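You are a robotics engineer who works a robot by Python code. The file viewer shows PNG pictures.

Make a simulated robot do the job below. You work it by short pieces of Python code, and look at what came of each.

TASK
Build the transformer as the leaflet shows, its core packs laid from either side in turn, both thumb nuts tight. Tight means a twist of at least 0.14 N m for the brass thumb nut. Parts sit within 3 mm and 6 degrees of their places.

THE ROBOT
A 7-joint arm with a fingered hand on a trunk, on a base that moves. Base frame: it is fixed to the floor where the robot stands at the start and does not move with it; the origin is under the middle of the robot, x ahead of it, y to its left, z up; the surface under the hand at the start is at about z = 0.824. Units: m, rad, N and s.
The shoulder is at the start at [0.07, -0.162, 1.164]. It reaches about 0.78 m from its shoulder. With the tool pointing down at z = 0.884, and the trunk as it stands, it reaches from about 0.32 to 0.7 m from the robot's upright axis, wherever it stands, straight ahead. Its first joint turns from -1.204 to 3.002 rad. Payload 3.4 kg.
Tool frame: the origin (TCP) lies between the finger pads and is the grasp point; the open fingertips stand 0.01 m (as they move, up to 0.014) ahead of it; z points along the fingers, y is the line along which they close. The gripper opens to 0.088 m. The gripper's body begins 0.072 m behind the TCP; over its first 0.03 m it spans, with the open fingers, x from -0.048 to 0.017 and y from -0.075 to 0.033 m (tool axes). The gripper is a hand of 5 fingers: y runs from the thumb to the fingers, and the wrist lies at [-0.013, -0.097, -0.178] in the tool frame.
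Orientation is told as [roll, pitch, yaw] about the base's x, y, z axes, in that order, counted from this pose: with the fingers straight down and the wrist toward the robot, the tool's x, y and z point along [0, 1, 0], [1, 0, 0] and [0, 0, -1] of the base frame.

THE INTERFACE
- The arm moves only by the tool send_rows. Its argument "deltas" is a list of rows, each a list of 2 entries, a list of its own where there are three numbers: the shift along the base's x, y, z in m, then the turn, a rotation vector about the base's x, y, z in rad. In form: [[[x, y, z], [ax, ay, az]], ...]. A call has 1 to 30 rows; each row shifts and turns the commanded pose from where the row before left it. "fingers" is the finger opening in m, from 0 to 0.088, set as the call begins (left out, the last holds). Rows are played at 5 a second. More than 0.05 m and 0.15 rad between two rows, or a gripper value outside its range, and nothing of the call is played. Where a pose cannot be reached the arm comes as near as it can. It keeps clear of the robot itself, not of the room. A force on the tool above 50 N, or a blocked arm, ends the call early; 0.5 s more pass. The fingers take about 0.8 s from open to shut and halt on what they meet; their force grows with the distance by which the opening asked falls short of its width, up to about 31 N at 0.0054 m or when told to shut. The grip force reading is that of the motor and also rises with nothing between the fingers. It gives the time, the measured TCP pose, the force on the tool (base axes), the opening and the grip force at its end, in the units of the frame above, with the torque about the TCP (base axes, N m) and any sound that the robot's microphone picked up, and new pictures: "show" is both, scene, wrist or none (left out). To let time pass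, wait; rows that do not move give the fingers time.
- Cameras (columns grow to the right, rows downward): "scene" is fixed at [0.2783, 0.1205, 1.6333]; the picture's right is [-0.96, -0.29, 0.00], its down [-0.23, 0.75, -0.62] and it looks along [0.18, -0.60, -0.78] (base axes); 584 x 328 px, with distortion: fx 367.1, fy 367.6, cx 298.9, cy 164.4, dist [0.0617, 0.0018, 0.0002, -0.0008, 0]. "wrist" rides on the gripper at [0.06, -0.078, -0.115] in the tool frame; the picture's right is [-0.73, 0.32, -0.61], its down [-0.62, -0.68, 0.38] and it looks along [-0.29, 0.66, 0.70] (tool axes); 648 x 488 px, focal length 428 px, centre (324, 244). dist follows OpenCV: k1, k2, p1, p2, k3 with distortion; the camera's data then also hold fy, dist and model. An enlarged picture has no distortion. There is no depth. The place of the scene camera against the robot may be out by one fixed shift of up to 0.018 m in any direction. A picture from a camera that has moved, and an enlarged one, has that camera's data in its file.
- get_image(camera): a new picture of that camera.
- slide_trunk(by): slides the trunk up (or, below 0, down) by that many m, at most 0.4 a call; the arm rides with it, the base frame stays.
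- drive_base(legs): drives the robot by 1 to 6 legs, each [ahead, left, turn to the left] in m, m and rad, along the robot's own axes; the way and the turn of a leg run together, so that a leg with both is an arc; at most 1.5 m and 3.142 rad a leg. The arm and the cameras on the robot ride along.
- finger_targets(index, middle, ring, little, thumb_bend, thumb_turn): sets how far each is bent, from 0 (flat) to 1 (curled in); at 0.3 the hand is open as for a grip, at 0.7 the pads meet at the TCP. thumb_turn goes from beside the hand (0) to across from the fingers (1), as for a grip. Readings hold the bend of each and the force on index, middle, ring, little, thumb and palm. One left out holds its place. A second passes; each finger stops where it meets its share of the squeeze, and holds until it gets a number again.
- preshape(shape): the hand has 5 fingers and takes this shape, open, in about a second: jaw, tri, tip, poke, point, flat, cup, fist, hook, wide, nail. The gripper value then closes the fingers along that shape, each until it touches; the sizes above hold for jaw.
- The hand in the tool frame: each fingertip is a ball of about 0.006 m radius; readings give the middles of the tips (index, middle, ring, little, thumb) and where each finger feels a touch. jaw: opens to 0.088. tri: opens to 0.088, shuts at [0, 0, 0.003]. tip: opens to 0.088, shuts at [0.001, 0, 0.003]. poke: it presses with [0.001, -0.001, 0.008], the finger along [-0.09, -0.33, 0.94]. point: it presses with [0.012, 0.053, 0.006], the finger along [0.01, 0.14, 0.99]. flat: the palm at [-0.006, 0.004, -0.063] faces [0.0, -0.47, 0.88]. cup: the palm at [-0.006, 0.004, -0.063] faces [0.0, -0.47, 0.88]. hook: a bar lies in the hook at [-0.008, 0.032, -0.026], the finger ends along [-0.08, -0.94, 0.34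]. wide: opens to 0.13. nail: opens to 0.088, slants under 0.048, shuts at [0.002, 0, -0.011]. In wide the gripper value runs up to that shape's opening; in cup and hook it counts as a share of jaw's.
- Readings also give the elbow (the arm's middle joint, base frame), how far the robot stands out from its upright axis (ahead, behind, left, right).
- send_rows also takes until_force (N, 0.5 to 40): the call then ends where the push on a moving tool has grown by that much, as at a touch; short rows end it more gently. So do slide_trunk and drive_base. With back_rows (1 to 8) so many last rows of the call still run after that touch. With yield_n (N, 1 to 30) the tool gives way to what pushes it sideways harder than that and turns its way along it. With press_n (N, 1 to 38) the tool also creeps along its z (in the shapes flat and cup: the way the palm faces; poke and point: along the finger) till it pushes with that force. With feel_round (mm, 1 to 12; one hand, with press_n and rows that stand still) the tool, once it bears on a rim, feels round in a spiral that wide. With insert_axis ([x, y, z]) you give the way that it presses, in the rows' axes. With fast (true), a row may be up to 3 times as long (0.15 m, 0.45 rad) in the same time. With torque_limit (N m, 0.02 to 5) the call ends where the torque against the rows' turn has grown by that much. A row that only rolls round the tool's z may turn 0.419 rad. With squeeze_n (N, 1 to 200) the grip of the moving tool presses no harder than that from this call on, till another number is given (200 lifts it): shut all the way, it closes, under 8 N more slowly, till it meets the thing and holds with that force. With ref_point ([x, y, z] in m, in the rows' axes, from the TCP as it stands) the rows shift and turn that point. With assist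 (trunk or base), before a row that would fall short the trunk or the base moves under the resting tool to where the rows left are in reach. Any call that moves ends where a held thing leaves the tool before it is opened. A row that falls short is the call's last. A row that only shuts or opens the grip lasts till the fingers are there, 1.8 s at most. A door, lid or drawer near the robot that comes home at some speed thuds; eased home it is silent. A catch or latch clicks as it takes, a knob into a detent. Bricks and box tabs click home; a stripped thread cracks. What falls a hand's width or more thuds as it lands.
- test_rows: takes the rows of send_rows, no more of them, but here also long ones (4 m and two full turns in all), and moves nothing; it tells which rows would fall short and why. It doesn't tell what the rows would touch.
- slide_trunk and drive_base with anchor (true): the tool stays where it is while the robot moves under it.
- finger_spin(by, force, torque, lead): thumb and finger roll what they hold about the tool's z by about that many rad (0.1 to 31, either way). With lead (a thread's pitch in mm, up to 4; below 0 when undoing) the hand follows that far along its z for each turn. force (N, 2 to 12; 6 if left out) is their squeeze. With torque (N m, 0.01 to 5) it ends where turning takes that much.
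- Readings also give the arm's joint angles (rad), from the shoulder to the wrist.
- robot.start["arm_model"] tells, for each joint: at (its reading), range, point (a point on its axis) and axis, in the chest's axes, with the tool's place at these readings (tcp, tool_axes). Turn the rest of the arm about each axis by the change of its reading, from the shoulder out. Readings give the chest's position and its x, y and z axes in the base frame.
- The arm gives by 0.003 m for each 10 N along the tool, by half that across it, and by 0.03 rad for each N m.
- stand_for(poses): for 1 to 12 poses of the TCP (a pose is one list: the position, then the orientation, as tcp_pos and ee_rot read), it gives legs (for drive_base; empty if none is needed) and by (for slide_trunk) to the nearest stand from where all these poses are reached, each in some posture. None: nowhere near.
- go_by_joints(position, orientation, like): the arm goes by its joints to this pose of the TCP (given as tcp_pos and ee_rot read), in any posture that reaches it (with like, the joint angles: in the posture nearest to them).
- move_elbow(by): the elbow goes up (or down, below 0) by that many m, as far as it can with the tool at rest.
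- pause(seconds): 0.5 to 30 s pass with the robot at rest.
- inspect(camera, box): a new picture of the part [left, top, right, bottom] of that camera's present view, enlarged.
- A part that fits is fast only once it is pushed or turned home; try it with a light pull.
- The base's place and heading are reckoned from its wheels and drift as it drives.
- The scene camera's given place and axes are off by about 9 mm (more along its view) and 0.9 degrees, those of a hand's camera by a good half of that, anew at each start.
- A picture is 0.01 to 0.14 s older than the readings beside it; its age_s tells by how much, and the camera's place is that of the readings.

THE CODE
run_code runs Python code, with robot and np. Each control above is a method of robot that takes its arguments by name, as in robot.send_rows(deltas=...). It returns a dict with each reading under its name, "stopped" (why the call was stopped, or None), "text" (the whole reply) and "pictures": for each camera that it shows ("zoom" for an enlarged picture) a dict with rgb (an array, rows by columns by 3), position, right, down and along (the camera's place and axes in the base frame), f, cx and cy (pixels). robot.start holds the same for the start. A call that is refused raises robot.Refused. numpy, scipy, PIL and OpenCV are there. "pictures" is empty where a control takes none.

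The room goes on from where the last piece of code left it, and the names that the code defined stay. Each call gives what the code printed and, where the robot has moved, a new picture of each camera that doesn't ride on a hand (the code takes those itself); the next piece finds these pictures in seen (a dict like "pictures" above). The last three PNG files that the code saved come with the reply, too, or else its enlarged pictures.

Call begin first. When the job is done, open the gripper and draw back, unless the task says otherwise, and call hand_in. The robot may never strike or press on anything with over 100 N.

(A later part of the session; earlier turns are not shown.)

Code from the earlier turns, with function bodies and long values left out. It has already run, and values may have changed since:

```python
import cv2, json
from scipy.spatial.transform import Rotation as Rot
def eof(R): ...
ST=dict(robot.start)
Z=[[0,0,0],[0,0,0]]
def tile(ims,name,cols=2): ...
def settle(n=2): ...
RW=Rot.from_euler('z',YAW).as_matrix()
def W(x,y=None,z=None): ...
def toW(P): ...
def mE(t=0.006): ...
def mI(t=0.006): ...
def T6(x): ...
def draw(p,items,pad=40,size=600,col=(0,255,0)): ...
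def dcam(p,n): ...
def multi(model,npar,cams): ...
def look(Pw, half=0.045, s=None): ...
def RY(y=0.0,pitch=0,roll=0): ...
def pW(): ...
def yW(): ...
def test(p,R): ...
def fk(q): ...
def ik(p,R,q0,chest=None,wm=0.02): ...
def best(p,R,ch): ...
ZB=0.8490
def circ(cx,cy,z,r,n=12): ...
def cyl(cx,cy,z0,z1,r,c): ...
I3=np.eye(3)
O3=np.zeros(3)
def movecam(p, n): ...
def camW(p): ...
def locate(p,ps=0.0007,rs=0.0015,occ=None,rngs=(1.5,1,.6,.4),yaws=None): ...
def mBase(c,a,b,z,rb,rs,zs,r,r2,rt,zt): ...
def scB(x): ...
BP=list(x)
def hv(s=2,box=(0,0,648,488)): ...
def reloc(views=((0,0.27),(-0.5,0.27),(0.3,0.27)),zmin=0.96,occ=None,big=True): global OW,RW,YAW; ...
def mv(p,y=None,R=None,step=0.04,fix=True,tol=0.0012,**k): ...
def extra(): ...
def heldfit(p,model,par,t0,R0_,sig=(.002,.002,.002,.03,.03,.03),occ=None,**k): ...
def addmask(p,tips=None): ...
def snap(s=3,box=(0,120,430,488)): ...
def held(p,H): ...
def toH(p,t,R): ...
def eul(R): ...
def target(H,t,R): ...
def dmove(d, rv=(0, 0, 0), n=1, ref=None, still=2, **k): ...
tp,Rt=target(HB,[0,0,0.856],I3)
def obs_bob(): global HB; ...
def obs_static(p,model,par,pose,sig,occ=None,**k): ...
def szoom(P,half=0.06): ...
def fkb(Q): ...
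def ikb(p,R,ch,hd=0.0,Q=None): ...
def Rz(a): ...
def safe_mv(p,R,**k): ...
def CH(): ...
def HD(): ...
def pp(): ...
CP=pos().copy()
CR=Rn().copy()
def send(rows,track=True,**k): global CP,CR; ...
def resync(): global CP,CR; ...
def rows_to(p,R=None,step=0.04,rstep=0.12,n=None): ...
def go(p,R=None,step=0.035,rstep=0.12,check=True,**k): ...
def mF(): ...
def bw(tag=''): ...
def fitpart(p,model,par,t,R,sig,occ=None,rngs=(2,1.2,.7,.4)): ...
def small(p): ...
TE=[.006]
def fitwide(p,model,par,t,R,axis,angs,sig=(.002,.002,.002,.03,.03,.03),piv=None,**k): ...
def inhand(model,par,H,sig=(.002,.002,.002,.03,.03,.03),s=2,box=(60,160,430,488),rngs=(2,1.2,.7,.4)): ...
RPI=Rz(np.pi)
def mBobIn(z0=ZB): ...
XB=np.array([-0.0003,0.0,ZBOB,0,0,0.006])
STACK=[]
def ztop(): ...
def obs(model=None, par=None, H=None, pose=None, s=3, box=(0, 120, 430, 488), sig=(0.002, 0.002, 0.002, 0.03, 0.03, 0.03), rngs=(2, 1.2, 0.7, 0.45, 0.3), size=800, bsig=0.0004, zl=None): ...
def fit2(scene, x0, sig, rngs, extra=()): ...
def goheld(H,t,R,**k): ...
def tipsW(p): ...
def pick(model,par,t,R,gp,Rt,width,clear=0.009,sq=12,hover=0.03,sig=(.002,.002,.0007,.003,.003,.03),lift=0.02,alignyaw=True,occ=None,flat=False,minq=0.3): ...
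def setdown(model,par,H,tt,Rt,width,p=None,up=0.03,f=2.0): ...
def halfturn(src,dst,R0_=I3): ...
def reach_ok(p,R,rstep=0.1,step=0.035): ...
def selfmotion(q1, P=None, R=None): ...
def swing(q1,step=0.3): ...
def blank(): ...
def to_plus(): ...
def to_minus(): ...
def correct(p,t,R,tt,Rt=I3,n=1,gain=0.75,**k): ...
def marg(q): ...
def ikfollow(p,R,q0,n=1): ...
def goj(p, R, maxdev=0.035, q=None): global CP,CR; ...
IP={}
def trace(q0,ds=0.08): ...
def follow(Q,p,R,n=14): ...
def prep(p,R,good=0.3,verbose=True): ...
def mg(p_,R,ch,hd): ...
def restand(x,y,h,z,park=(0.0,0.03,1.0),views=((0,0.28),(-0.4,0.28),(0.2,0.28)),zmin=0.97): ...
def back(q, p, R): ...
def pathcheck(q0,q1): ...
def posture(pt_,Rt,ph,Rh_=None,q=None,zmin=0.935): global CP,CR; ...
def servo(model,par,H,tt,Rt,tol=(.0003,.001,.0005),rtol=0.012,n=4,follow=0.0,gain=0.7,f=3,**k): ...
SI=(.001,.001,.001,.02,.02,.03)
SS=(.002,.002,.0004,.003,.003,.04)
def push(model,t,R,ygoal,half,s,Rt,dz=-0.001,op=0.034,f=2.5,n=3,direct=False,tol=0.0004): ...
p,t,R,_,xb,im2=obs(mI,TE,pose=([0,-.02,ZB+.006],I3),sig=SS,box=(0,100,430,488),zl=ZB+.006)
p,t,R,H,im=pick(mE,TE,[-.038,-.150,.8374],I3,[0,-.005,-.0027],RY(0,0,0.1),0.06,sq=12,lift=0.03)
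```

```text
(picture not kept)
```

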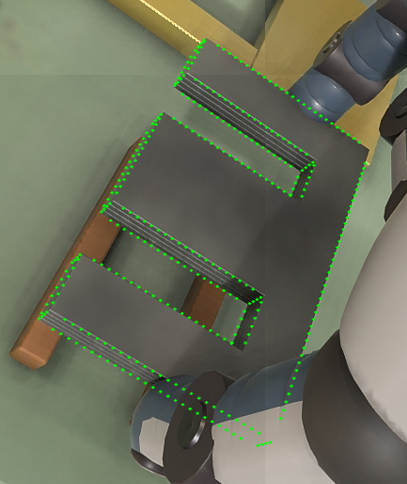

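```python
blank()
goheld(H,[-.03,-.13,.885],I3,step=0.02); goheld(H,[0,-.06,.885],I3,step=0.02); goheld(H,[0,-.042,.868],I3,step=0.012); print(ST['joint angles'])
p,t,R,H,xb,im=servo(mE,TE,H,[0,-.0362,.8635],I3,follow=1,zl=ZB+.006); bw()
tile([im,szoom(W(0,-.0,.87),0.035)],'b.png',2)
```

```text
[0.087, 2.175, -1.422, 1.494, -2.354, -0.565, -1.587]
cam [0.1 0.7 0.3] bob [-0.49  0.22] 0.009 [(162, 205), (190, 190), (198, 204)] part [ -0.23 -42.12 867.91] [-0.0071 -0.0044  0.0188]
cam [0.3 0.3 0.4] bob [-0.52  0.26] 0.009 [(156, 201), (192, 192), (164, 169)] part [  0.54 -37.22 865.05] [-0.0043 -0.0041 -0.0381]
cam [-0.2 -0.   0.2] bob [-0.52  0.23] 0.009 [(156, 195), (192, 192), (173, 179)] part [ -0.57 -37.54 864.39] [-0.0163 -0.0057  0.022 ]
cam [-0.3  1.  -0.4] bob [-0.55  0.24] 0.01 [(162, 199), (192, 192), (165, 172)] part [ -0.9  -36.62 863.43] [-0.0015 -0.0113  0.0048]
cam [-0.1  0.3 -0.1] bob [-0.6  0.2] 0.009 [(150, 194), (192, 192), (168, 173)] part [ -1.03 -36.72 863.02] [0.0004 0.0026 0.0037]
 W [ -1.  -42.4 863.2] [0.171 0.015 0.   ] F [-0.6 -0.2 -0.4] w 0.0536 g 11.7  touch: [[-0.0005, 0.0293, 0.0032], -, -, -, [-0.0008, -0.0297, 0.0013]]
at 603 s; pictures: scene, z.png, b.png
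```

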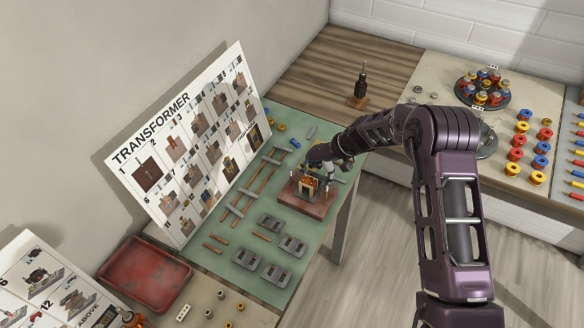

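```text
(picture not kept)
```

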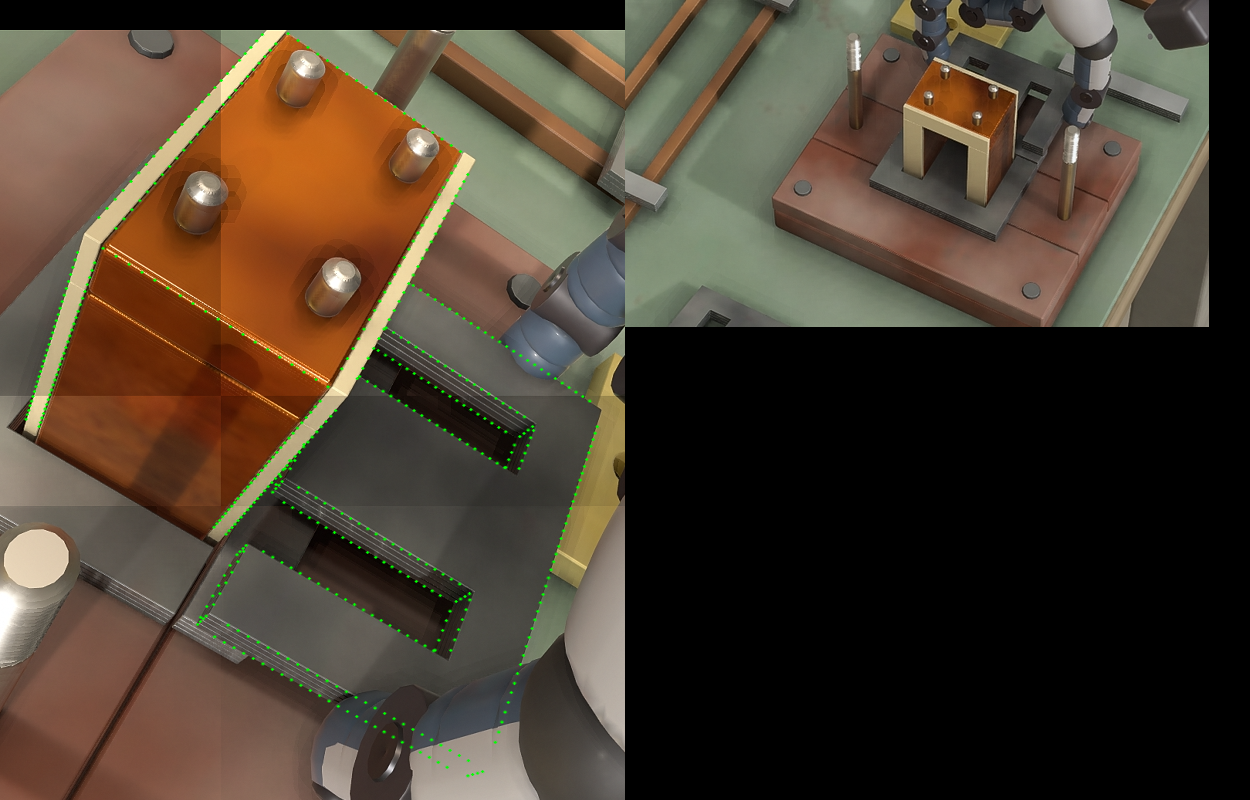

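```python
blank()
def insert(H,s,ygoal,zt,Rn_,steps=(0.004,0.006,0.012,0.012),f=2.0,clear=0.002):
    # s=+1: from the left; zt: final top height of this pack
    for st in steps:
        for k in range(4):
            p,t,R,H,xb,im=obs(mE,TE,H,zl=zt-.006)
            tipx=(t+R@[0,.02,0])[0]-xb[0]; inside=s*(t+R@[0,.02,0])[1]<0.0135
            if inside or abs(tipx)<0.00033: break
            dmove([-tipx*0.7,0,0],until_force=3); settle(1)
        rem=s*(t[1]-ygoal)
        if rem<0.001: break
        d=min(st,rem); ez=np.clip(zt+clear-t[2],-.001,.001)*0.6
        ex=np.clip(xb[0]-t[0],-.0006,.0006)*0.6 if inside else 0
        r=dmove([ex,-s*d,ez],n=max(2,int(d/0.0018)),until_force=f); settle(1)
        if r['stopped']:
            bw('CONTACT'); return False,obs(mE,TE,H,zl=zt-.006)
    else: p,t,R,H,xb,im=obs(mE,TE,H,zl=zt-.006)
    return True,(p,t,R,H,xb,im)
ok,(p,t,R,H,xb,im)=insert(H,-1,-.015,ZB+.012,I3); bw(); print(ok)
tile([im,szoom(W(0,-.0,.87),0.035)],'b.png',2)
```

```text
cam [-0.1  0.3 -0.1] bob [-0.6  0.2] 0.009 [(152, 194), (192, 192), (168, 173)] part [ -1.03 -36.72 863.04] [0.0003 0.0028 0.0037]
cam [-0.1  0.4  0.8] bob [-0.55  0.22] 0.009 [(152, 194), (192, 192), (166, 170)] part [ -0.32 -36.56 863.38] [0.0003 0.0017 0.0039]
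cam [ 0.1  0.4 -0.4] bob [-0.57  0.23] 0.009 [(142, 187), (189, 190), (142, 145)] part [ -0.01 -32.24 863.45] [0.0001 0.0013 0.0045]
cam [-0.1  0.8  0.5] bob [-0.57  0.26] 0.009 [(152, 190), (188, 188), (108, 115)] part [ -0.06 -26.05 862.66] [-0.0041  0.0001  0.0059]
cam [-0.4 -0.2  0.5] bob [-0.71  0.2 ] 0.004 [(171, 226), (218, 233), (64, 71)] part [ -0.32 -14.54 862.13] [-0.0182 -0.0008 -0.0053]
 W [ -0.4 -19.5 863.2] [0.169 0.014 0.   ] F [ 0.3 -0.2 -1.1] w 0.0536 g 11.4  touch: [[-0.001, 0.0299, 0.0037], -, -, -, [0.0, -0.0302, 0.0025]]
True
at 608 s; pictures: scene, z.png, b.png
```

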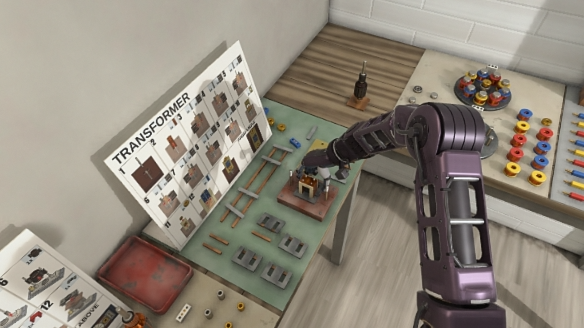

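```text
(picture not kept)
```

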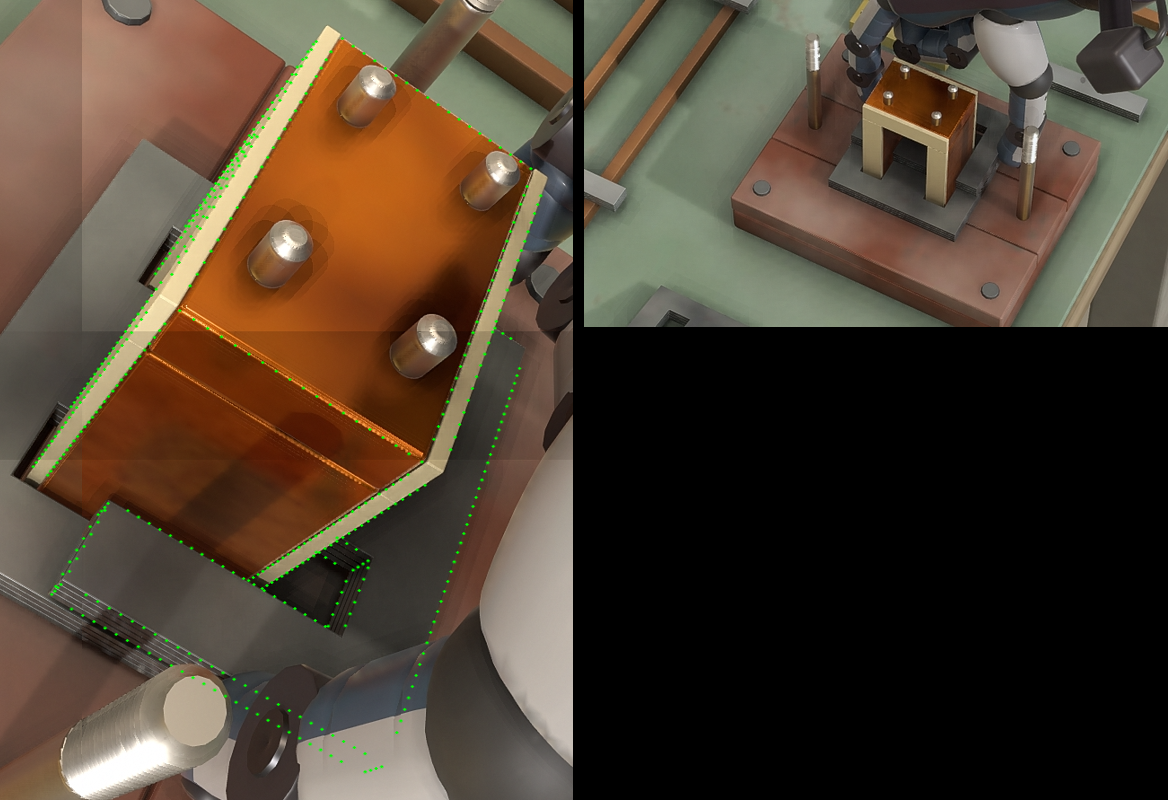

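```python
blank()
def finishE(H,t,s,zt,Rn_):
    r=dmove([0,0,-(t[2]-zt)-0.0005],n=3,until_force=1.5); settle(1); bw('down')
    send([Z]*4,fingers=0.069)
    Rt=CR.copy(); lean=eof(RW.T@Rt)[0]; 
    t,R,im=push(mE,[t[0],t[1],zt],Rn_,s*.0051,.02,s,RY(0,0,lean),dz=-0.0005,direct=True)
    return t,R,im
t,R,im=finishE(H,t,-1,ZB+.012,I3)
def survey(s,model,t,R,zt):
    if s<0: go([0,-.05,max(.92,toW(CP)[2])],RY(0,0,.1),step=0.02); go([-.005,-.07,.94],RY(0,0,.1),step=0.02)
    else: go([0,.06,.94],RY(0,0,-.2),step=0.02); go([-.015,.0,.955],RY(0),step=0.02)
    p,t,R,_,xb,im2=obs(model,TE,pose=([t[0],t[1],zt],R),sig=SS,box=(0,100,430,488),zl=zt,size=560)
    return t,R,xb,im2
t,R,xb,im2=survey(-1,mE,t,R,ZB+.012)
tile([im2,szoom(W(0,-.0,.87),0.035)],'b.png',2)
```

```text
down W [ -1.2 -20.  861.7] [ 0.169  0.013 -0.001] F [-0.3  0.5 -0.8] w 0.0536 g 11.9  touch: [[-0.0011, 0.0306, 0.0029], -, -, -, [-0.0002, -0.0311, 0.0027]]
cam [-0.3 -0.2  0.2] bob [-0.64  0.25] 0.003 [(167, 203), (175, 175), (128, 136)] part [ -0.77 -14.37 860.64] [-0.0005 -0.0015 -0.0089]
   tips [[22.7, -44.9, 859.8], [-24.5, -45.8, 861.0]] gap 3.9 need 9.3
cam [ 0.3  0.3 -0.5] bob [-0.68  0.29] 0.003 [(187, 212), (180, 180), (86, 101)] part [ -0.52  -7.3  860.68] [-0.0007 -0.0017 -0.009 ]
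   tips [[23.7, -32.7, 859.9], [-23.5, -33.7, 861.2]] gap -1.2 need 2.2
cam [ 0.2  1.  -0. ] bob [-0.68  0.3 ] 0.003 [(170, 211), (179, 179), (79, 93)] part [ -0.65  -5.09 860.67] [-0.0014 -0.002  -0.0097]
   tips [[23.5, -30.7, 860.4], [-23.7, -31.7, 861.6]] gap -1.0 need -0.0
cam [0.2 1.  0.4] bob [-0.32  0.36] 0.003 [(250, 317), (231, 239), (127, 148)] part [ -0.39  -4.97 860.52] [-0.0005 -0.0014 -0.0125]
at 622 s; pictures: scene, z.png, b.png
```

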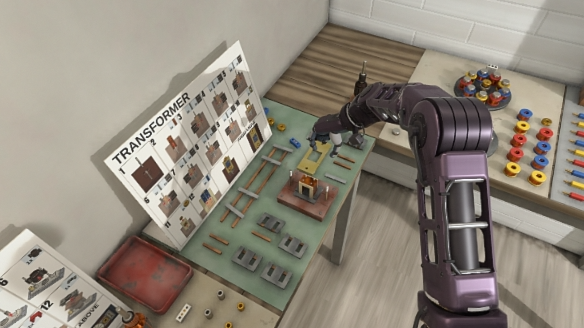

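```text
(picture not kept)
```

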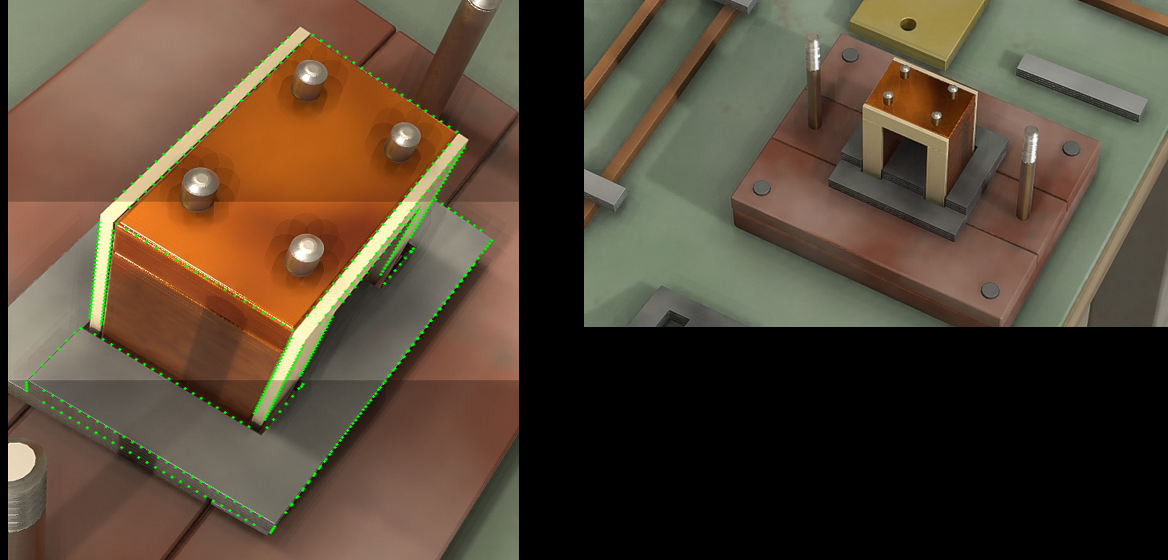

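```python
blank()
TE=[.0058]
def ZT(k): return ZB+0.0058*k
STACK=[(*mE(*TE),np.array([-.0003,.0056,ZT(1)]),RPI),(*mI(*TE),np.array([.0001,-.0197,ZT(1)]),I3),(*mE(*TE),np.array([-.0004,-.005,ZT(2)]),Rz(-.01))]
XB[:2]=[-.0005,.0003]; XB[5]=.003
go([0,0,.97],RY(0)); go([.09,.11,.96],RY(-.19,0,-.3)); print(ST['joint angles'])
t,R=IP['I1']; Rt=RY(-.193,0,-.65)
print(reach_ok([.143,.128,.838],Rt),ikb(W(.143,.128,.838),Rt,CH(),HD()))
go([.125,.13,.91],Rt); print(ST['joint angles'])
p,t,R,H,im=pick(mI,TE,t,R,[0,0,-.0028],Rt,0.06,clear=0.006,sq=10,lift=0.025); print(ST['joint angles'])
tile([small(p),im],'b.png',2)
```

```text
UNREACH [0.09 0.11 0.96] would fall short: row 2, 3, 4, 5 (row 2: joint 2, 5 at its end (1 is at the shoulder); short by 0.004 m and 0.017 rad; another posture of the arm reaches the last pose; with assist the robot looks for a place from which the rows are in reach)
Traceback (most recent call last):
  File "code100", line 7, in <module>
    go([0,0,.97],RY(0)); go([.09,.11,.96],RY(-.19,0,-.3)); print(ST['joint angles'])
                         ~~^^^^^^^^^^^^^^^^^^^^^^^^^^^^^^
  File "code52", line 25, in go
    if 'every row' not in s: print('UNREACH',np.round(p,3),s); raise RuntimeError('unreachable')
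                                                               ^^^^^^^^^^^^^^^^^^^^^^^^^^^^^^^^^
RuntimeError: unreachable
at 623 s; pictures: scene, z.png
```

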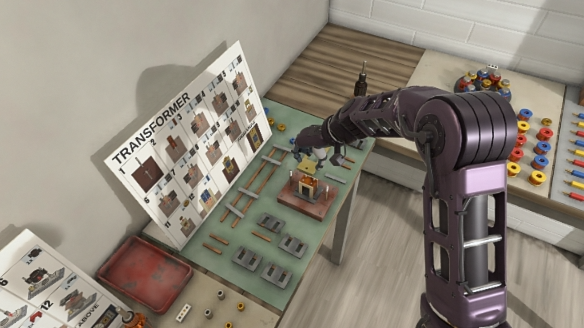

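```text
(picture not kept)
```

```python
blank()
t,R=IP['I1']; Rt=RY(-.193,0,-.65)
print(ST['joint angles'],ikb(W(0,.021,.863),RY(0,0,-.65),CH(),HD()))
go([0.02,.08,1.0],RY(0),check=True) if reach_ok([0.02,.08,1.0],RY(0))[0] else go([0,0,1.0],RY(0))
ok=posture([.143,.128,.838],Rt,[.10,.13,.97])
print(reach_ok([.143,.128,.838],Rt))
```

```text
[-0.023, 2.548, -1.288, 1.773, -2.332, -0.456, -1.511] (array([ 0.91741621,  2.00263819, -1.40534125,  2.15494644, -2.58604882,  1.12462733, -2.16337425]), np.float64(0.2762911838132531))
posture [-0.88  2.24  0.04  1.58 -2.08  1.   -1.79] hover [-0.32  2.29 -0.16  1.83 -1.91  1.16 -2.01] zmin 0.944 leaf 0.048 dev 0.091 elbow 1.25
  -> [-0.318, 2.311, -0.164, 1.833, -1.906, 1.154, -2.009] None
(True, 'every row is in reach')
at 627 s; pictures: scene, z.png
```

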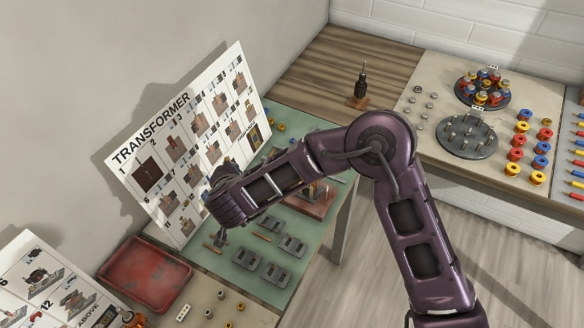

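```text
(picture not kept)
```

```python
blank()
send([Z]*3,fingers=0.066); go([.13,.13,.91],Rt); print(ST['joint angles'])
p,t,R,H,im=pick(mI,TE,t,R,[0,0,-.0028],Rt,0.06,clear=0.006,sq=10,lift=0.025); print(ST['joint angles'])
tile([small(p),im],'b.png',2)
```

```text
[-0.578, 2.271, -0.07, 1.698, -1.981, 1.08, -1.929]
seen [141.7 126.4 838.1] [ 0.0002 -0.0006 -0.1919] [(110, 111)]
off [ 0.  -0.6 -3.6] [(103, 111)]
off [0.6 0.6 0.2] [(93, 111)]
shut W [142.  128.3 836.9] [-0.652  0.    -0.191] F [0.1 0.2 0.1] w 0.0552 g 9.7  touch: [[0.0006, 0.0296, 0.0027], -, -, -, [0.0002, -0.0306, 0.0033]]
lifted W [143.2 128.6 861.9] [-0.652  0.    -0.191] F [ 0.2  0.1 -0.4] w 0.0552 g 9.9  touch: [[0.0006, 0.0287, 0.0035], -, -, -, [-0.0004, -0.0306, 0.0027]]
[-0.0001, 0.0331, 0.0029] [0.0006, -0.0346, 0.0032]
in hand [-1.1 -0.9 -0.6] at [141.2 127.4 862.4] [ 0.009  -0.0071 -0.191 ] [(76, 111)]
[-0.78, 2.258, -0.009, 1.614, -2.042, 1.014, -1.834]
at 638 s; pictures: scene, z.png, b.png
```

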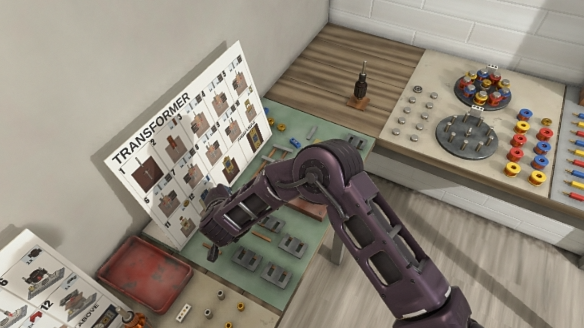

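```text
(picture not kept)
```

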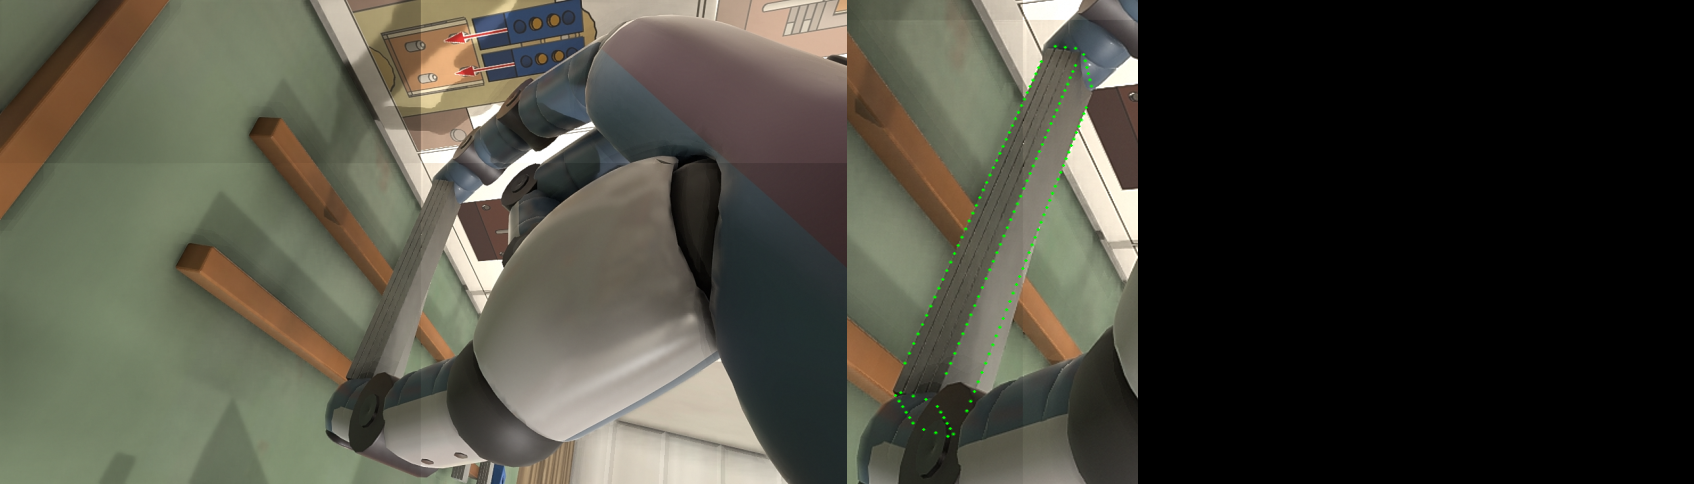

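```python
blank()
goheld(H,[.10,.11,.895],I3,step=0.02); goheld(H,[0,.06,.885],I3,step=0.02); print(ST['joint angles'])
goheld(H,[0,.028,.869],I3,step=0.012); print(ST['joint angles'])
p,t,R,H,xb,im=servo(mI,TE,H,[-.0003,.0208,ZT(2)+.0042],I3,tol=(.0006,.0005,.001),rtol=0.02,sig=SI,zl=ZT(2),f=2); bw()
tile([im],'b.png',1)
```

```text
[0.035, 2.232, -0.829, 2.251, -2.545, 0.97, -1.674]
[0.066, 2.196, -0.949, 2.183, -2.648, 0.904, -1.651]
cam [ 0.4 -0.2  0.9] bob [-0.52  0.33] 0.005 [(78, 101), (16, 16), (79, 79)] part [ -0.95  27.73 868.7 ] [-0.0149  0.0033 -0.0037]
cam [-0.3  0.2 -0. ] bob [0.01 0.84] 0.01 [(59, 91), (15, 16), (82, 83)] part [ -0.79  22.71 866.29] [-0.0283  0.0225  0.0154]
cam [0.2 0.2 0.1] bob [-0.66  0.05] -0.004 [(63, 82), (14, 15), (34, 80)] part [ -0.05  20.87 865.71] [-0.0186 -0.0013  0.0086]
 W [  0.9  21.3 863.5] [-0.631 -0.009 -0.012] F [0.2 1.1 2. ] w 0.0557 g 9.7  touch: [[0.0001, 0.0281, 0.0035], -, [-0.0275, 0.0047, -0.0328], -, [-0.0011, -0.0306, 0.003]]
at 644 s; pictures: scene, z.png, b.png
```

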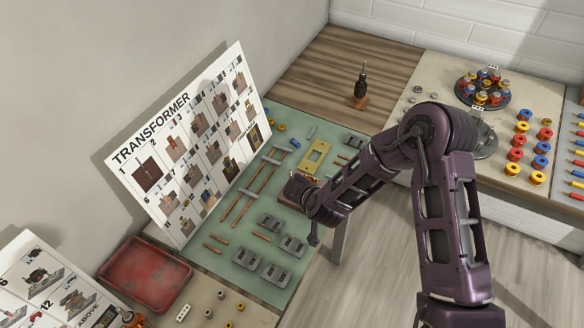

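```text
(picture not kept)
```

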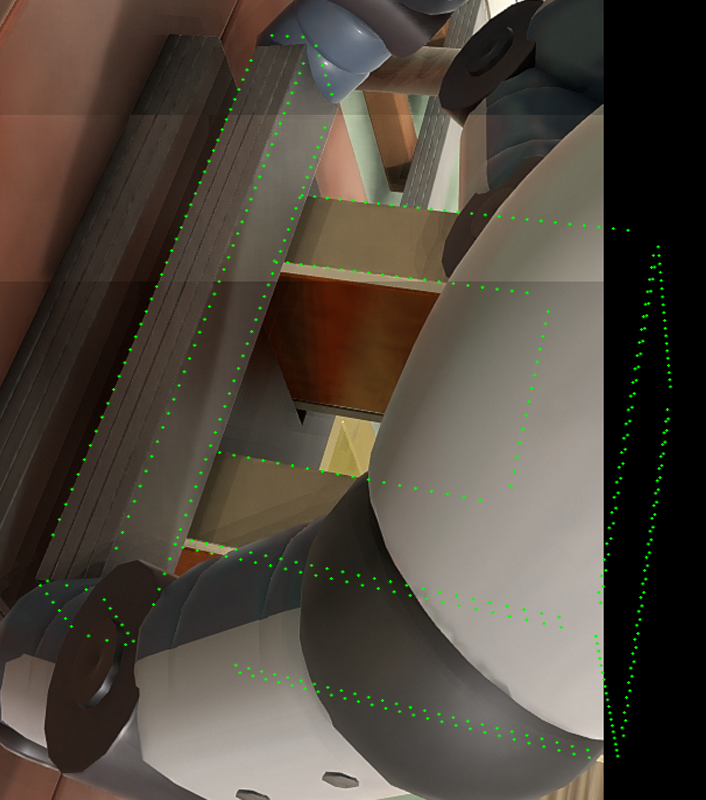

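```python
blank()
dmove([0,0.005,0.004],n=2); bw(); print(ST['fingertips'])
p=snap(3); t0_,R0_=held(p,H)
t,R,q,im=fitwide(p,mI,TE,t0_,R0_,(1,0,0),[-.2,-.1,0,.1,.2],sig=(.003,.002,.002,.05,.04,.04),rngs=(3,2,1.2,.7,.4)); print(np.round(t*1000,1),eul(R),q); H=toH(p,t,R); print(np.round(H[0]*1000,1))
tile([im,look([0.01,0.015,0.87],0.035)],'b.png',2)
```

```text
W [  1.9  24.6 866.5] [-0.631 -0.009 -0.014] F [-0.7  0.  -0.2] w 0.0557 g 9.8  touch: [[-0.0001, 0.0289, 0.0031], -, -, -, [-0.0004, -0.0308, 0.0032]]
[[-0.0001, 0.0312, 0.0032], [-0.0076, -0.0019, -0.049], [-0.0211, -0.0041, -0.0547], [-0.0307, -0.005, -0.0603], [-0.0008, -0.0352, 0.0035]]
[  0.5  23.9 868.5] [-0.0025 -0.0046 -0.0084] [(79, 111)]
[-1.4 -1.1 -0.8]
at 645 s; pictures: scene, z.png, b.png
```

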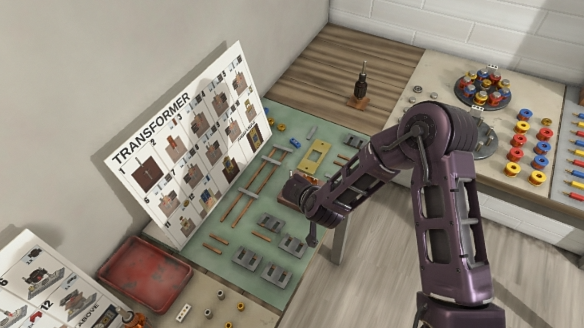

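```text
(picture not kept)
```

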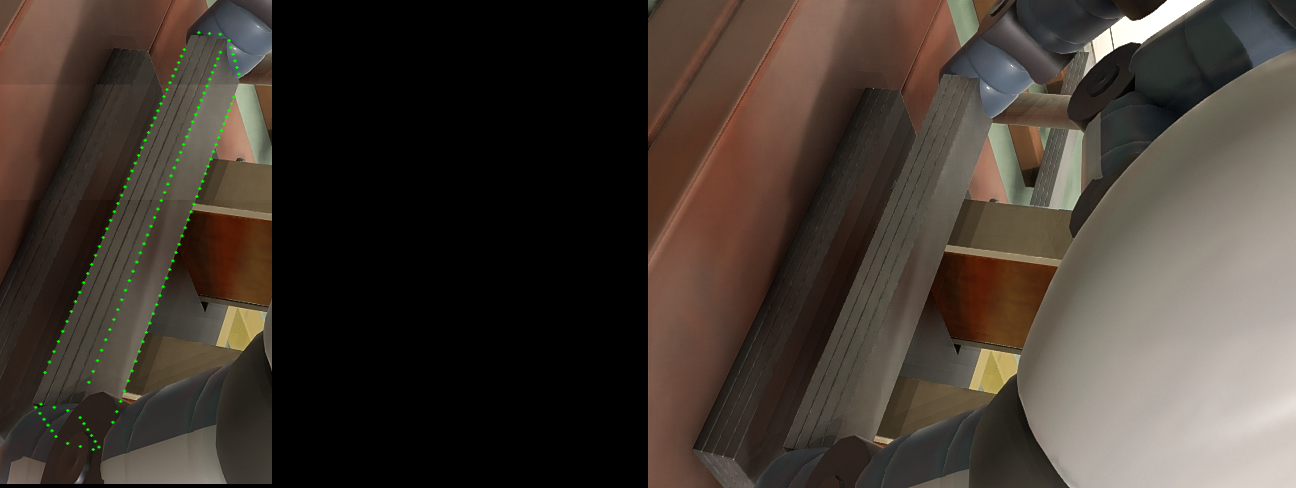

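```python
blank()
def Rx(a): return Rot.from_euler('x',a).as_matrix()
correct(p,t,R,t,Rx(-.14),n=3,gain=1); print(ST['joint angles'])
p,t,R,H,xb,im=servo(mI,TE,H,[-.0003,.0220,ZT(2)+.004],Rx(-.14),tol=(.0007,.0005,.001),rtol=0.025,sig=SI,zl=ZT(2),f=2); bw()
r=dmove([0,0,-0.004],n=4,until_force=2); print(r['stopped']); settle(2); bw()
p,t,R,H,xb,im=obs(mI,TE,H,sig=SI,zl=ZT(2))
tile([im],'b.png',1)
```

```text
[0.01, 2.161, -0.899, 2.201, -2.679, 1.051, -1.663]
cam [ 0.1  0.1 -0.1] bob [-0.65  0.13] -0.0 [(58, 80), (16, 16), (76, 80)] part [ -0.21  25.3  868.65] [-0.1342 -0.0034  0.002 ]
cam [-0.4 -1.1  0.1] bob [-0.55  0.13] -0.004 [(64, 85), (14, 15), (75, 80)] part [  1.02  23.15 864.94] [-0.1248 -0.0143 -0.0077]
cam [0.5 0.1 0.8] bob [-0.56  0.11] -0.004 [(62, 87), (14, 14), (76, 80)] part [ -0.13  22.19 864.75] [-0.138  -0.0026 -0.0078]
 W [  0.9  22.5 862.6] [-0.78   0.006 -0.003] F [-0.1  0.3 -0.5] w 0.0554 g 9.8  touch: [[-0.0004, 0.0285, 0.0031], -, -, -, [0.0013, -0.0312, 0.0037]]
None
 W [  0.4  21.6 860.1] [-0.78   0.006 -0.003] F [ 0.  -0.1  0.2] w 0.0554 g 9.4  touch: [[-0.0002, 0.0287, 0.0029], -, -, -, [-0.0001, -0.0306, 0.0029]]
cam [0.7 0.  0.5] bob [-0.56  0.17] -0.001 [(64, 79), (12, 12), (67, 76)] part [ -0.43  21.27 861.52] [-0.0717  0.0035  0.0003]
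at 650 s; pictures: scene, z.png, b.png
```

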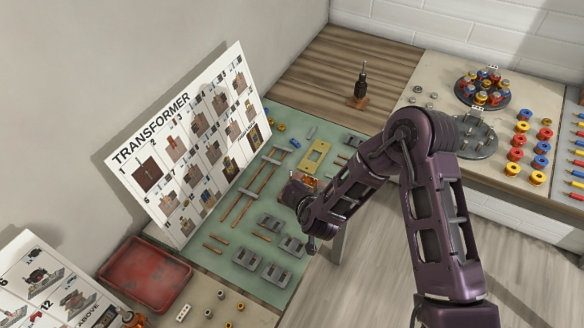

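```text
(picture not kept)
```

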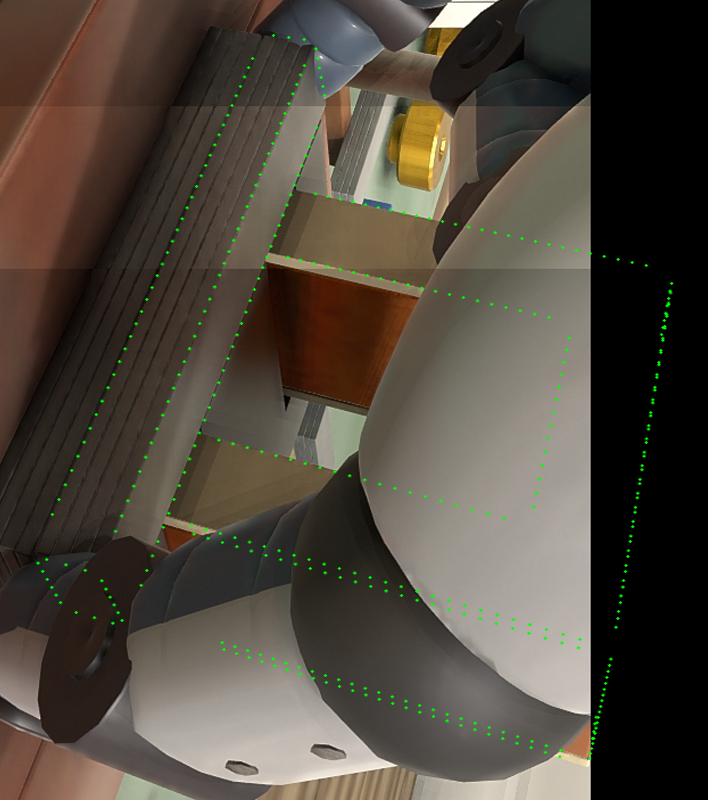

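```python
blank()
send([Z]*4,fingers=0.069); bw()
t,R,im=push(mI,[t[0],t[1],ZT(2)],I3,.0202,.005,1,RY(0,0,-.75),dz=0.0,direct=True)
go([0,.06,.93],RY(0,0,-.5),step=0.02); print(ST['joint angles'])
p,t,R,_,xb,im2=obs(mI,TE,pose=([t[0],t[1],ZT(2)],R),sig=SS,box=(0,100,430,488),zl=ZT(2),size=560)
tile([im2,look([0,0.01,0.865],0.04)],'b.png',2)
```

```text
W [  0.3  21.6 860. ] [-0.78   0.006 -0.003] F [ 0.1 -0.1  0.1] w 0.07 g 0.1 
cam [-0.4 -0.5 -0.2] bob [-0.65  0.35] -0.003 [(55, 74), (35, 36), (55, 60)] part [  0.18  19.45 860.65] [-0.0004 -0.0003 -0.0144]
   tips [[21.7, 34.4, 859.4], [-24.2, 36.5, 860.8]] gap 3.3 need -0.8
[0.227, 2.374, -0.897, 2.22, -2.313, 0.724, -1.848]
cam [-0.5 -0.6  0.5] bob [-0.44  0.17] -0.011 [(139, 186), (145, 163), (108, 111)] part [  0.2   20.05 860.51] [-0.0009 -0.001  -0.0063]
at 657 s; pictures: scene, z.png, b.png
```

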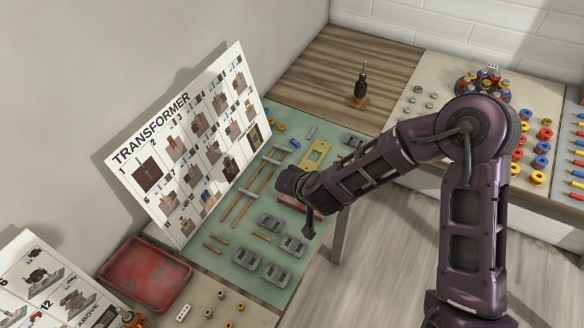

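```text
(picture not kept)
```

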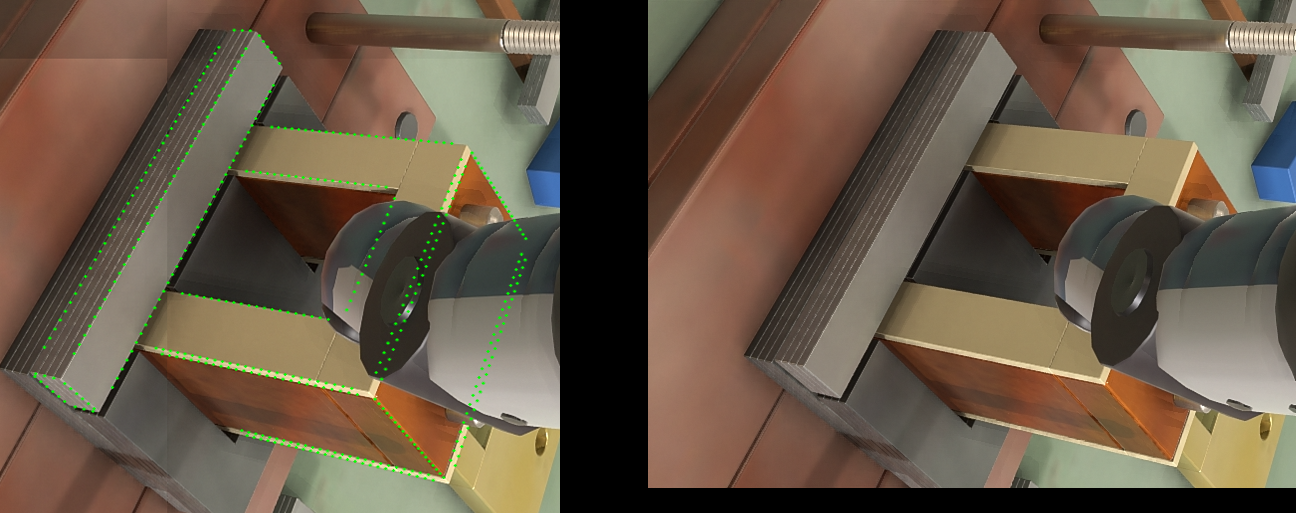

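```python
blank()
STACK.append((*mI(*TE),np.array([t[0],t[1],ZT(2)]),I3))
def fitstack(ps,rngs=(1.5,1,.6,.4,.3),show=True,size=640,upd_=True):
    n=len(STACK); nv=len(ps); zl=max(s[2][2] for s in STACK); Eo,Bo=mBobIn(zl); MB=[mBase(p['position'],*BP) for p in ps]
    def poses(x):
        o=[]
        for i,s in enumerate(STACK):
            a=x[7+3*i:10+3*i]; o.append((s[2]+[a[0],a[1],x[6]*(s[2][2]-ZB)],Rz(a[2])@s[3]))
        return o
    def sc(x):
        L=[]; P=poses(x)
        for j,p in enumerate(ps):
            c=movecam(p,x[7+3*n+6*j:13+3*n+6*j]); L+=[(c,*MB[j],O3,I3),(c,Eo,Bo,*T6(XB+x[:6]))]+[(c,s[0],s[1],*P[i]) for i,s in enumerate(STACK)]
        return L
    x,q=fit2(sc,np.zeros(7+3*n+6*nv),np.r_[.0005,.0005,.0003,.003,.003,.01,0.02,[.001,.001,.015]*n,([.0006]*3+[.0015]*3)*nv],rngs)
    print('bobbin',np.round((XB+x[:6])*1000,1),'thickness',round(5.8*(1+x[6]),2))
    for i,(t,R) in enumerate(poses(x)):
        print('E' if len(STACK[i][1])>1 else 'I',np.round(t*1000,1),round(eul(R)[2],3),[q[j*(n+2)+2+i] for j in range(nv)])
    L=sc(x); ims=[draw(L[j*(n+2)][0],[l[1:] for l in L[j*(n+2)+1:(j+1)*(n+2)]],size=size,pad=20) for j in range(nv)] if show else []
    if upd_:
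        for i,(t,R) in enumerate(poses(x)): STACK[i]=(STACK[i][0],STACK[i][1],np.array([t[0],t[1],STACK[i][2][2]]),R)
        XB[[0,1,5]]+=x[[0,1,5]]
    return ims
go([-.01,.02,.96],RY(-.1,0,-.1)); p2=snap(3,(0,160,430,488)); go([-.01,-.06,.95],RY(0,0,0)); print(ST['joint angles']); p3=snap(3,(0,100,430,488))
tile(fitstack([p,p2,p3],size=600)[1:],'b.png',2)
```

```text
UNREACH [-0.01 -0.06  0.95] would fall short: row 2, 3 (row 2: joint 7 at its end (1 is at the shoulder); short by 0.005 m and 0.0 rad; another posture of the arm reaches the last pose; with assist the robot looks for a place from which the rows are in reach)
Traceback (most recent call last):
  File "code107", line 25, in <module>
    go([-.01,.02,.96],RY(-.1,0,-.1)); p2=snap(3,(0,160,430,488)); go([-.01,-.06,.95],RY(0,0,0)); print(ST['joint angles']); p3=snap(3,(0,100,430,488))
                                                                  ~~^^^^^^^^^^^^^^^^^^^^^^^^^^^
  File "code52", line 25, in go
    if 'every row' not in s: print('UNREACH',np.round(p,3),s); raise RuntimeError('unreachable')
                                                               ^^^^^^^^^^^^^^^^^^^^^^^^^^^^^^^^^
RuntimeError: unreachable
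at 659 s; pictures: scene, z.png
```

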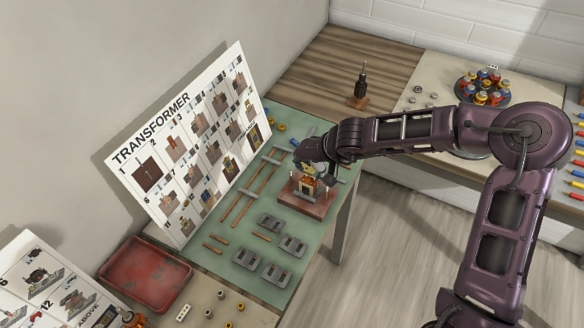

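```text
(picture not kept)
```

```python
blank()
tile(fitstack([p,p2],size=620)+[look([-0.02,0.0,0.86],0.03),szoom(W(0,.0,.865),0.03)],'b.png',2)
```

```text
bobbin [ -0.4  -0.2 840.    1.3  -0.8 -10.9] thickness 5.96
E [ -0.3   5.8 855. ] 3.142 [(94, 103), (91, 102)]
I [ -0.1 -19.8 855. ] 0.004 [(8, 8), (8, 8)]
E [ -0.6  -4.5 860.9] -0.013 [(69, 94), (70, 92)]
I [ -0.   20.5 860.9] -0.009 [(103, 109), (102, 109)]
at 659 s; pictures: z.png, b.png
```

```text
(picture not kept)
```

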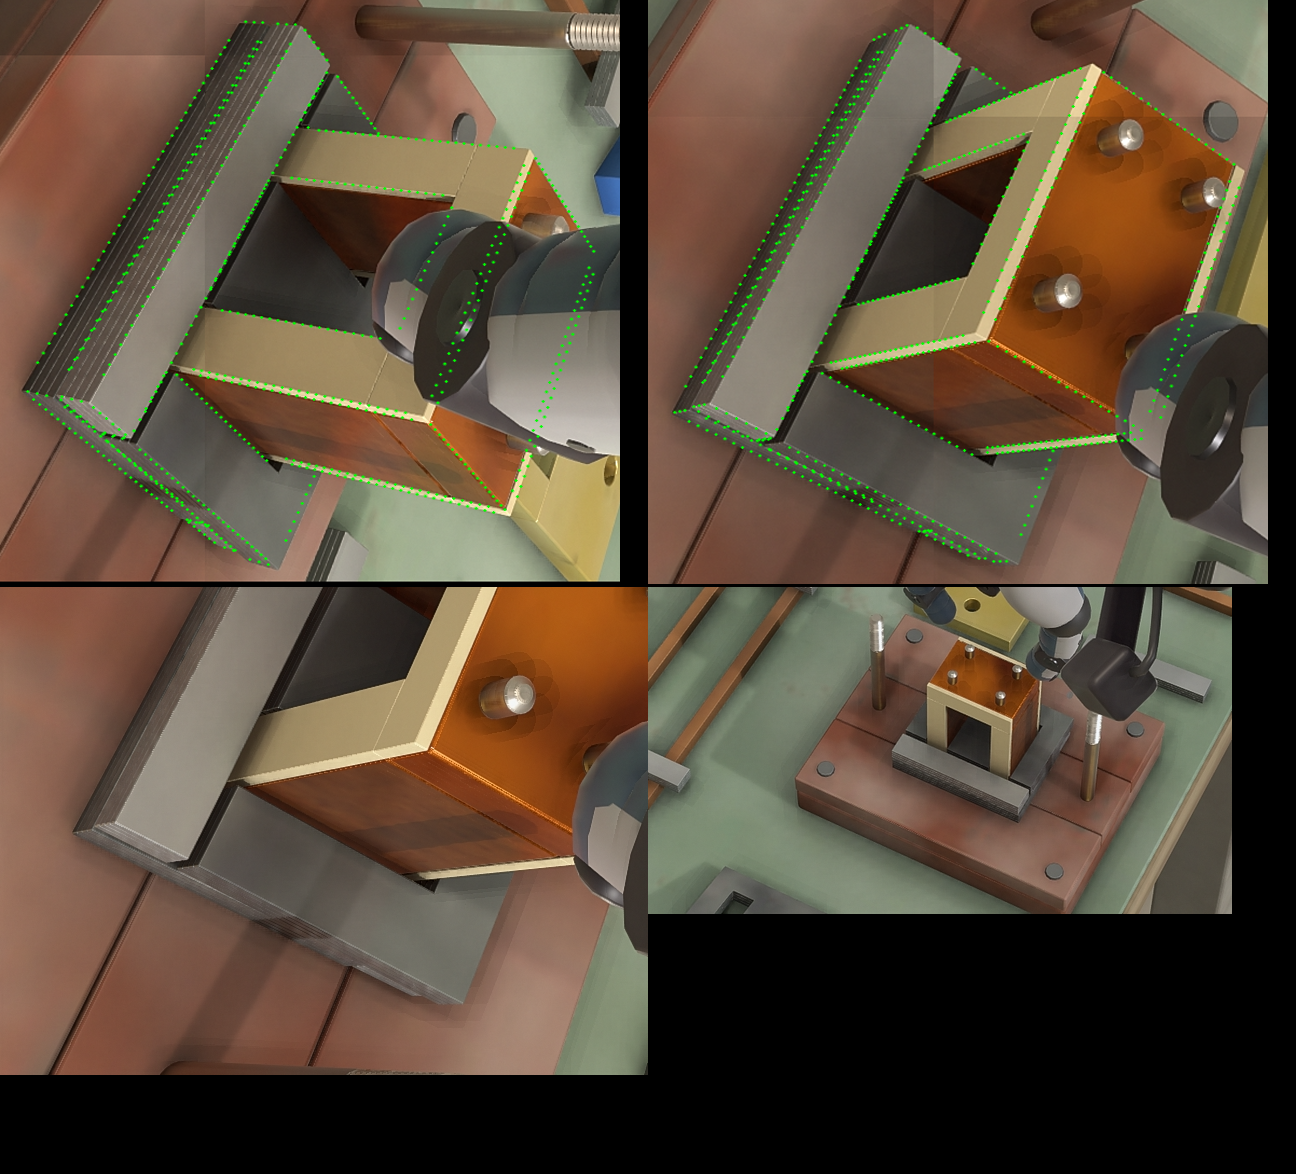

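```python
blank()
QR=np.array([0.08,2.2,-1.38,1.6,-2.3,-0.5,-1.6]); QL=np.array([0.07,2.2,-0.95,2.18,-2.6,0.85,-1.65])
def toR(ph=(0,-.02,.99)):
    c=toW(CP); go([c[0],c[1],1.0],None)
    q,m=ikfollow(W(0,-.03,.87),RY(0,0,.1),QR); return posture(None,RY(0,0,.1),ph,q=q)
def toL(lean=-.5,ph=(0.02,.09,.98)):
    c=toW(CP); go([c[0],c[1],1.0],None)
    q,m=ikfollow(W(0,.04,.87),RY(0,0,lean),QL); return posture(None,RY(0,0,lean),ph,q=q)
toR()
go([-.005,-.07,.94],RY(0,0,.1)); print(ST['joint angles'])
E2_=STACK.pop(2); I2_=STACK.pop(2)
p,t,R,_,xb,im2=obs(mE,TE,pose=([-.0005,-.0068,ZT(2)],I3),sig=SS,box=(0,100,430,488),zl=ZT(2),size=560,rngs=(3,2,1.2,.7,.45,.3))
t[2]=ZT(2)
t,R,im=push(mE,t,R,-.0048,.02,-1,RY(0,0,.1),dz=-0.0005)
t,R,xb,im2=survey(-1,mE,t,R,ZT(2))
STACK+= [(E2_[0],E2_[1],np.array([t[0],t[1],ZT(2)]),Rz(eul(R)[2])),I2_]
p3=snap(3,(0,100,430,488)); go([-.015,.0,.955],RY(0)); p2=snap(3,(0,160,430,488))
tile(fitstack([p3,p2],size=620),'b.png',2)
```

```text
posture [ 0.04  2.22 -1.37  1.6  -2.23 -0.47 -1.71] hover [-0.09  2.51 -1.38  1.59 -2.29 -0.73 -1.45] zmin 0.977 leaf 0.148 dev 0.069 elbow 1.24
  -> [-0.094, 2.527, -1.384, 1.606, -2.29, -0.731, -1.456] None
[-0.04, 2.325, -1.459, 1.44, -2.302, -0.744, -1.531]
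cam [-0.1  0.6 -0.8] bob [-0.22 -0.24] -0.01 [(252, 321), (232, 239), (130, 138)] part [ -0.17  -5.88 860.13] [-0.0005 -0.0002 -0.0198]
cam [-0.5  0.2 -0.4] bob [-0.54 -0.27] -0.01 [(145, 200), (181, 181), (81, 91)] part [ -0.32  -6.23 860.21] [-0.0014 -0.0011 -0.0236]
   tips [[21.8, -36.3, 859.1], [-24.1, -35.9, 861.6]] gap 3.1 need 1.4
cam [-0.2 -0.8  0.5] bob [-0.54 -0.24] -0.009 [(139, 204), (183, 184), (96, 124)] part [ -0.43  -5.51 860.99] [-0.0005 -0.001   0.0062]
   tips [[21.9, -32.7, 858.8], [-24.0, -32.4, 861.3]] gap 0.3 need 0.7
cam [ 0.7 -0.2  0.2] bob [-0.62 -0.14] -0.008 [(144, 205), (222, 223), (97, 111)] part [ -0.32  -5.47 860.48] [-0.0002 -0.0015 -0.0191]
   tips [[21.8, -31.8, 858.9], [-24.1, -31.4, 861.4]] gap -0.6 need 0.7
cam [ 0.1 -0.3 -0. ] bob [-0.61 -0.13] -0.007 [(150, 203), (222, 222), (104, 120)] part [ -0.33  -5.44 860.5 ] [ 0.0002 -0.0015 -0.0193]
   tips [[22.5, -31.7, 858.3], [-23.4, -31.4, 860.8]] gap -0.6 need 0.6
cam [1.  0.4 0. ] bob [-0.3  -0.26] -0.01 [(251, 319), (232, 239), (124, 134)] part [ -0.14  -5.28 860.09] [-0.0001 -0.0014 -0.0224]
bobbin [ -0.4  -0.3 839.9  -0.3  -0.6 -10.5] thickness 5.79
E [ -0.1   5.9 854.8] -3.139 [(23, 32), (81, 102)]
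I [  0.  -19.8 854.8] -0.004 [(24, 24), (7, 8)]
E [ -0.4  -5.4 860.6] -0.021 [(134, 143), (94, 110)]
I [  0.1  20.6 860.6] -0.008 [(36, 41), (105, 111)]
at 676 s; pictures: scene, z.png, b.png
```

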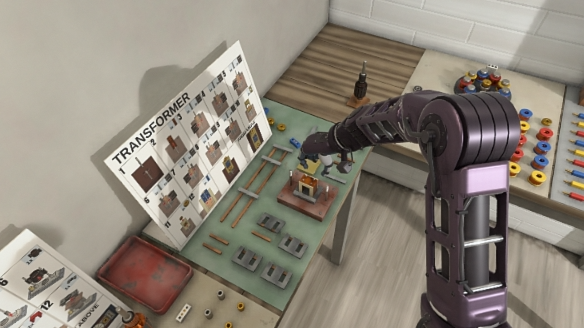

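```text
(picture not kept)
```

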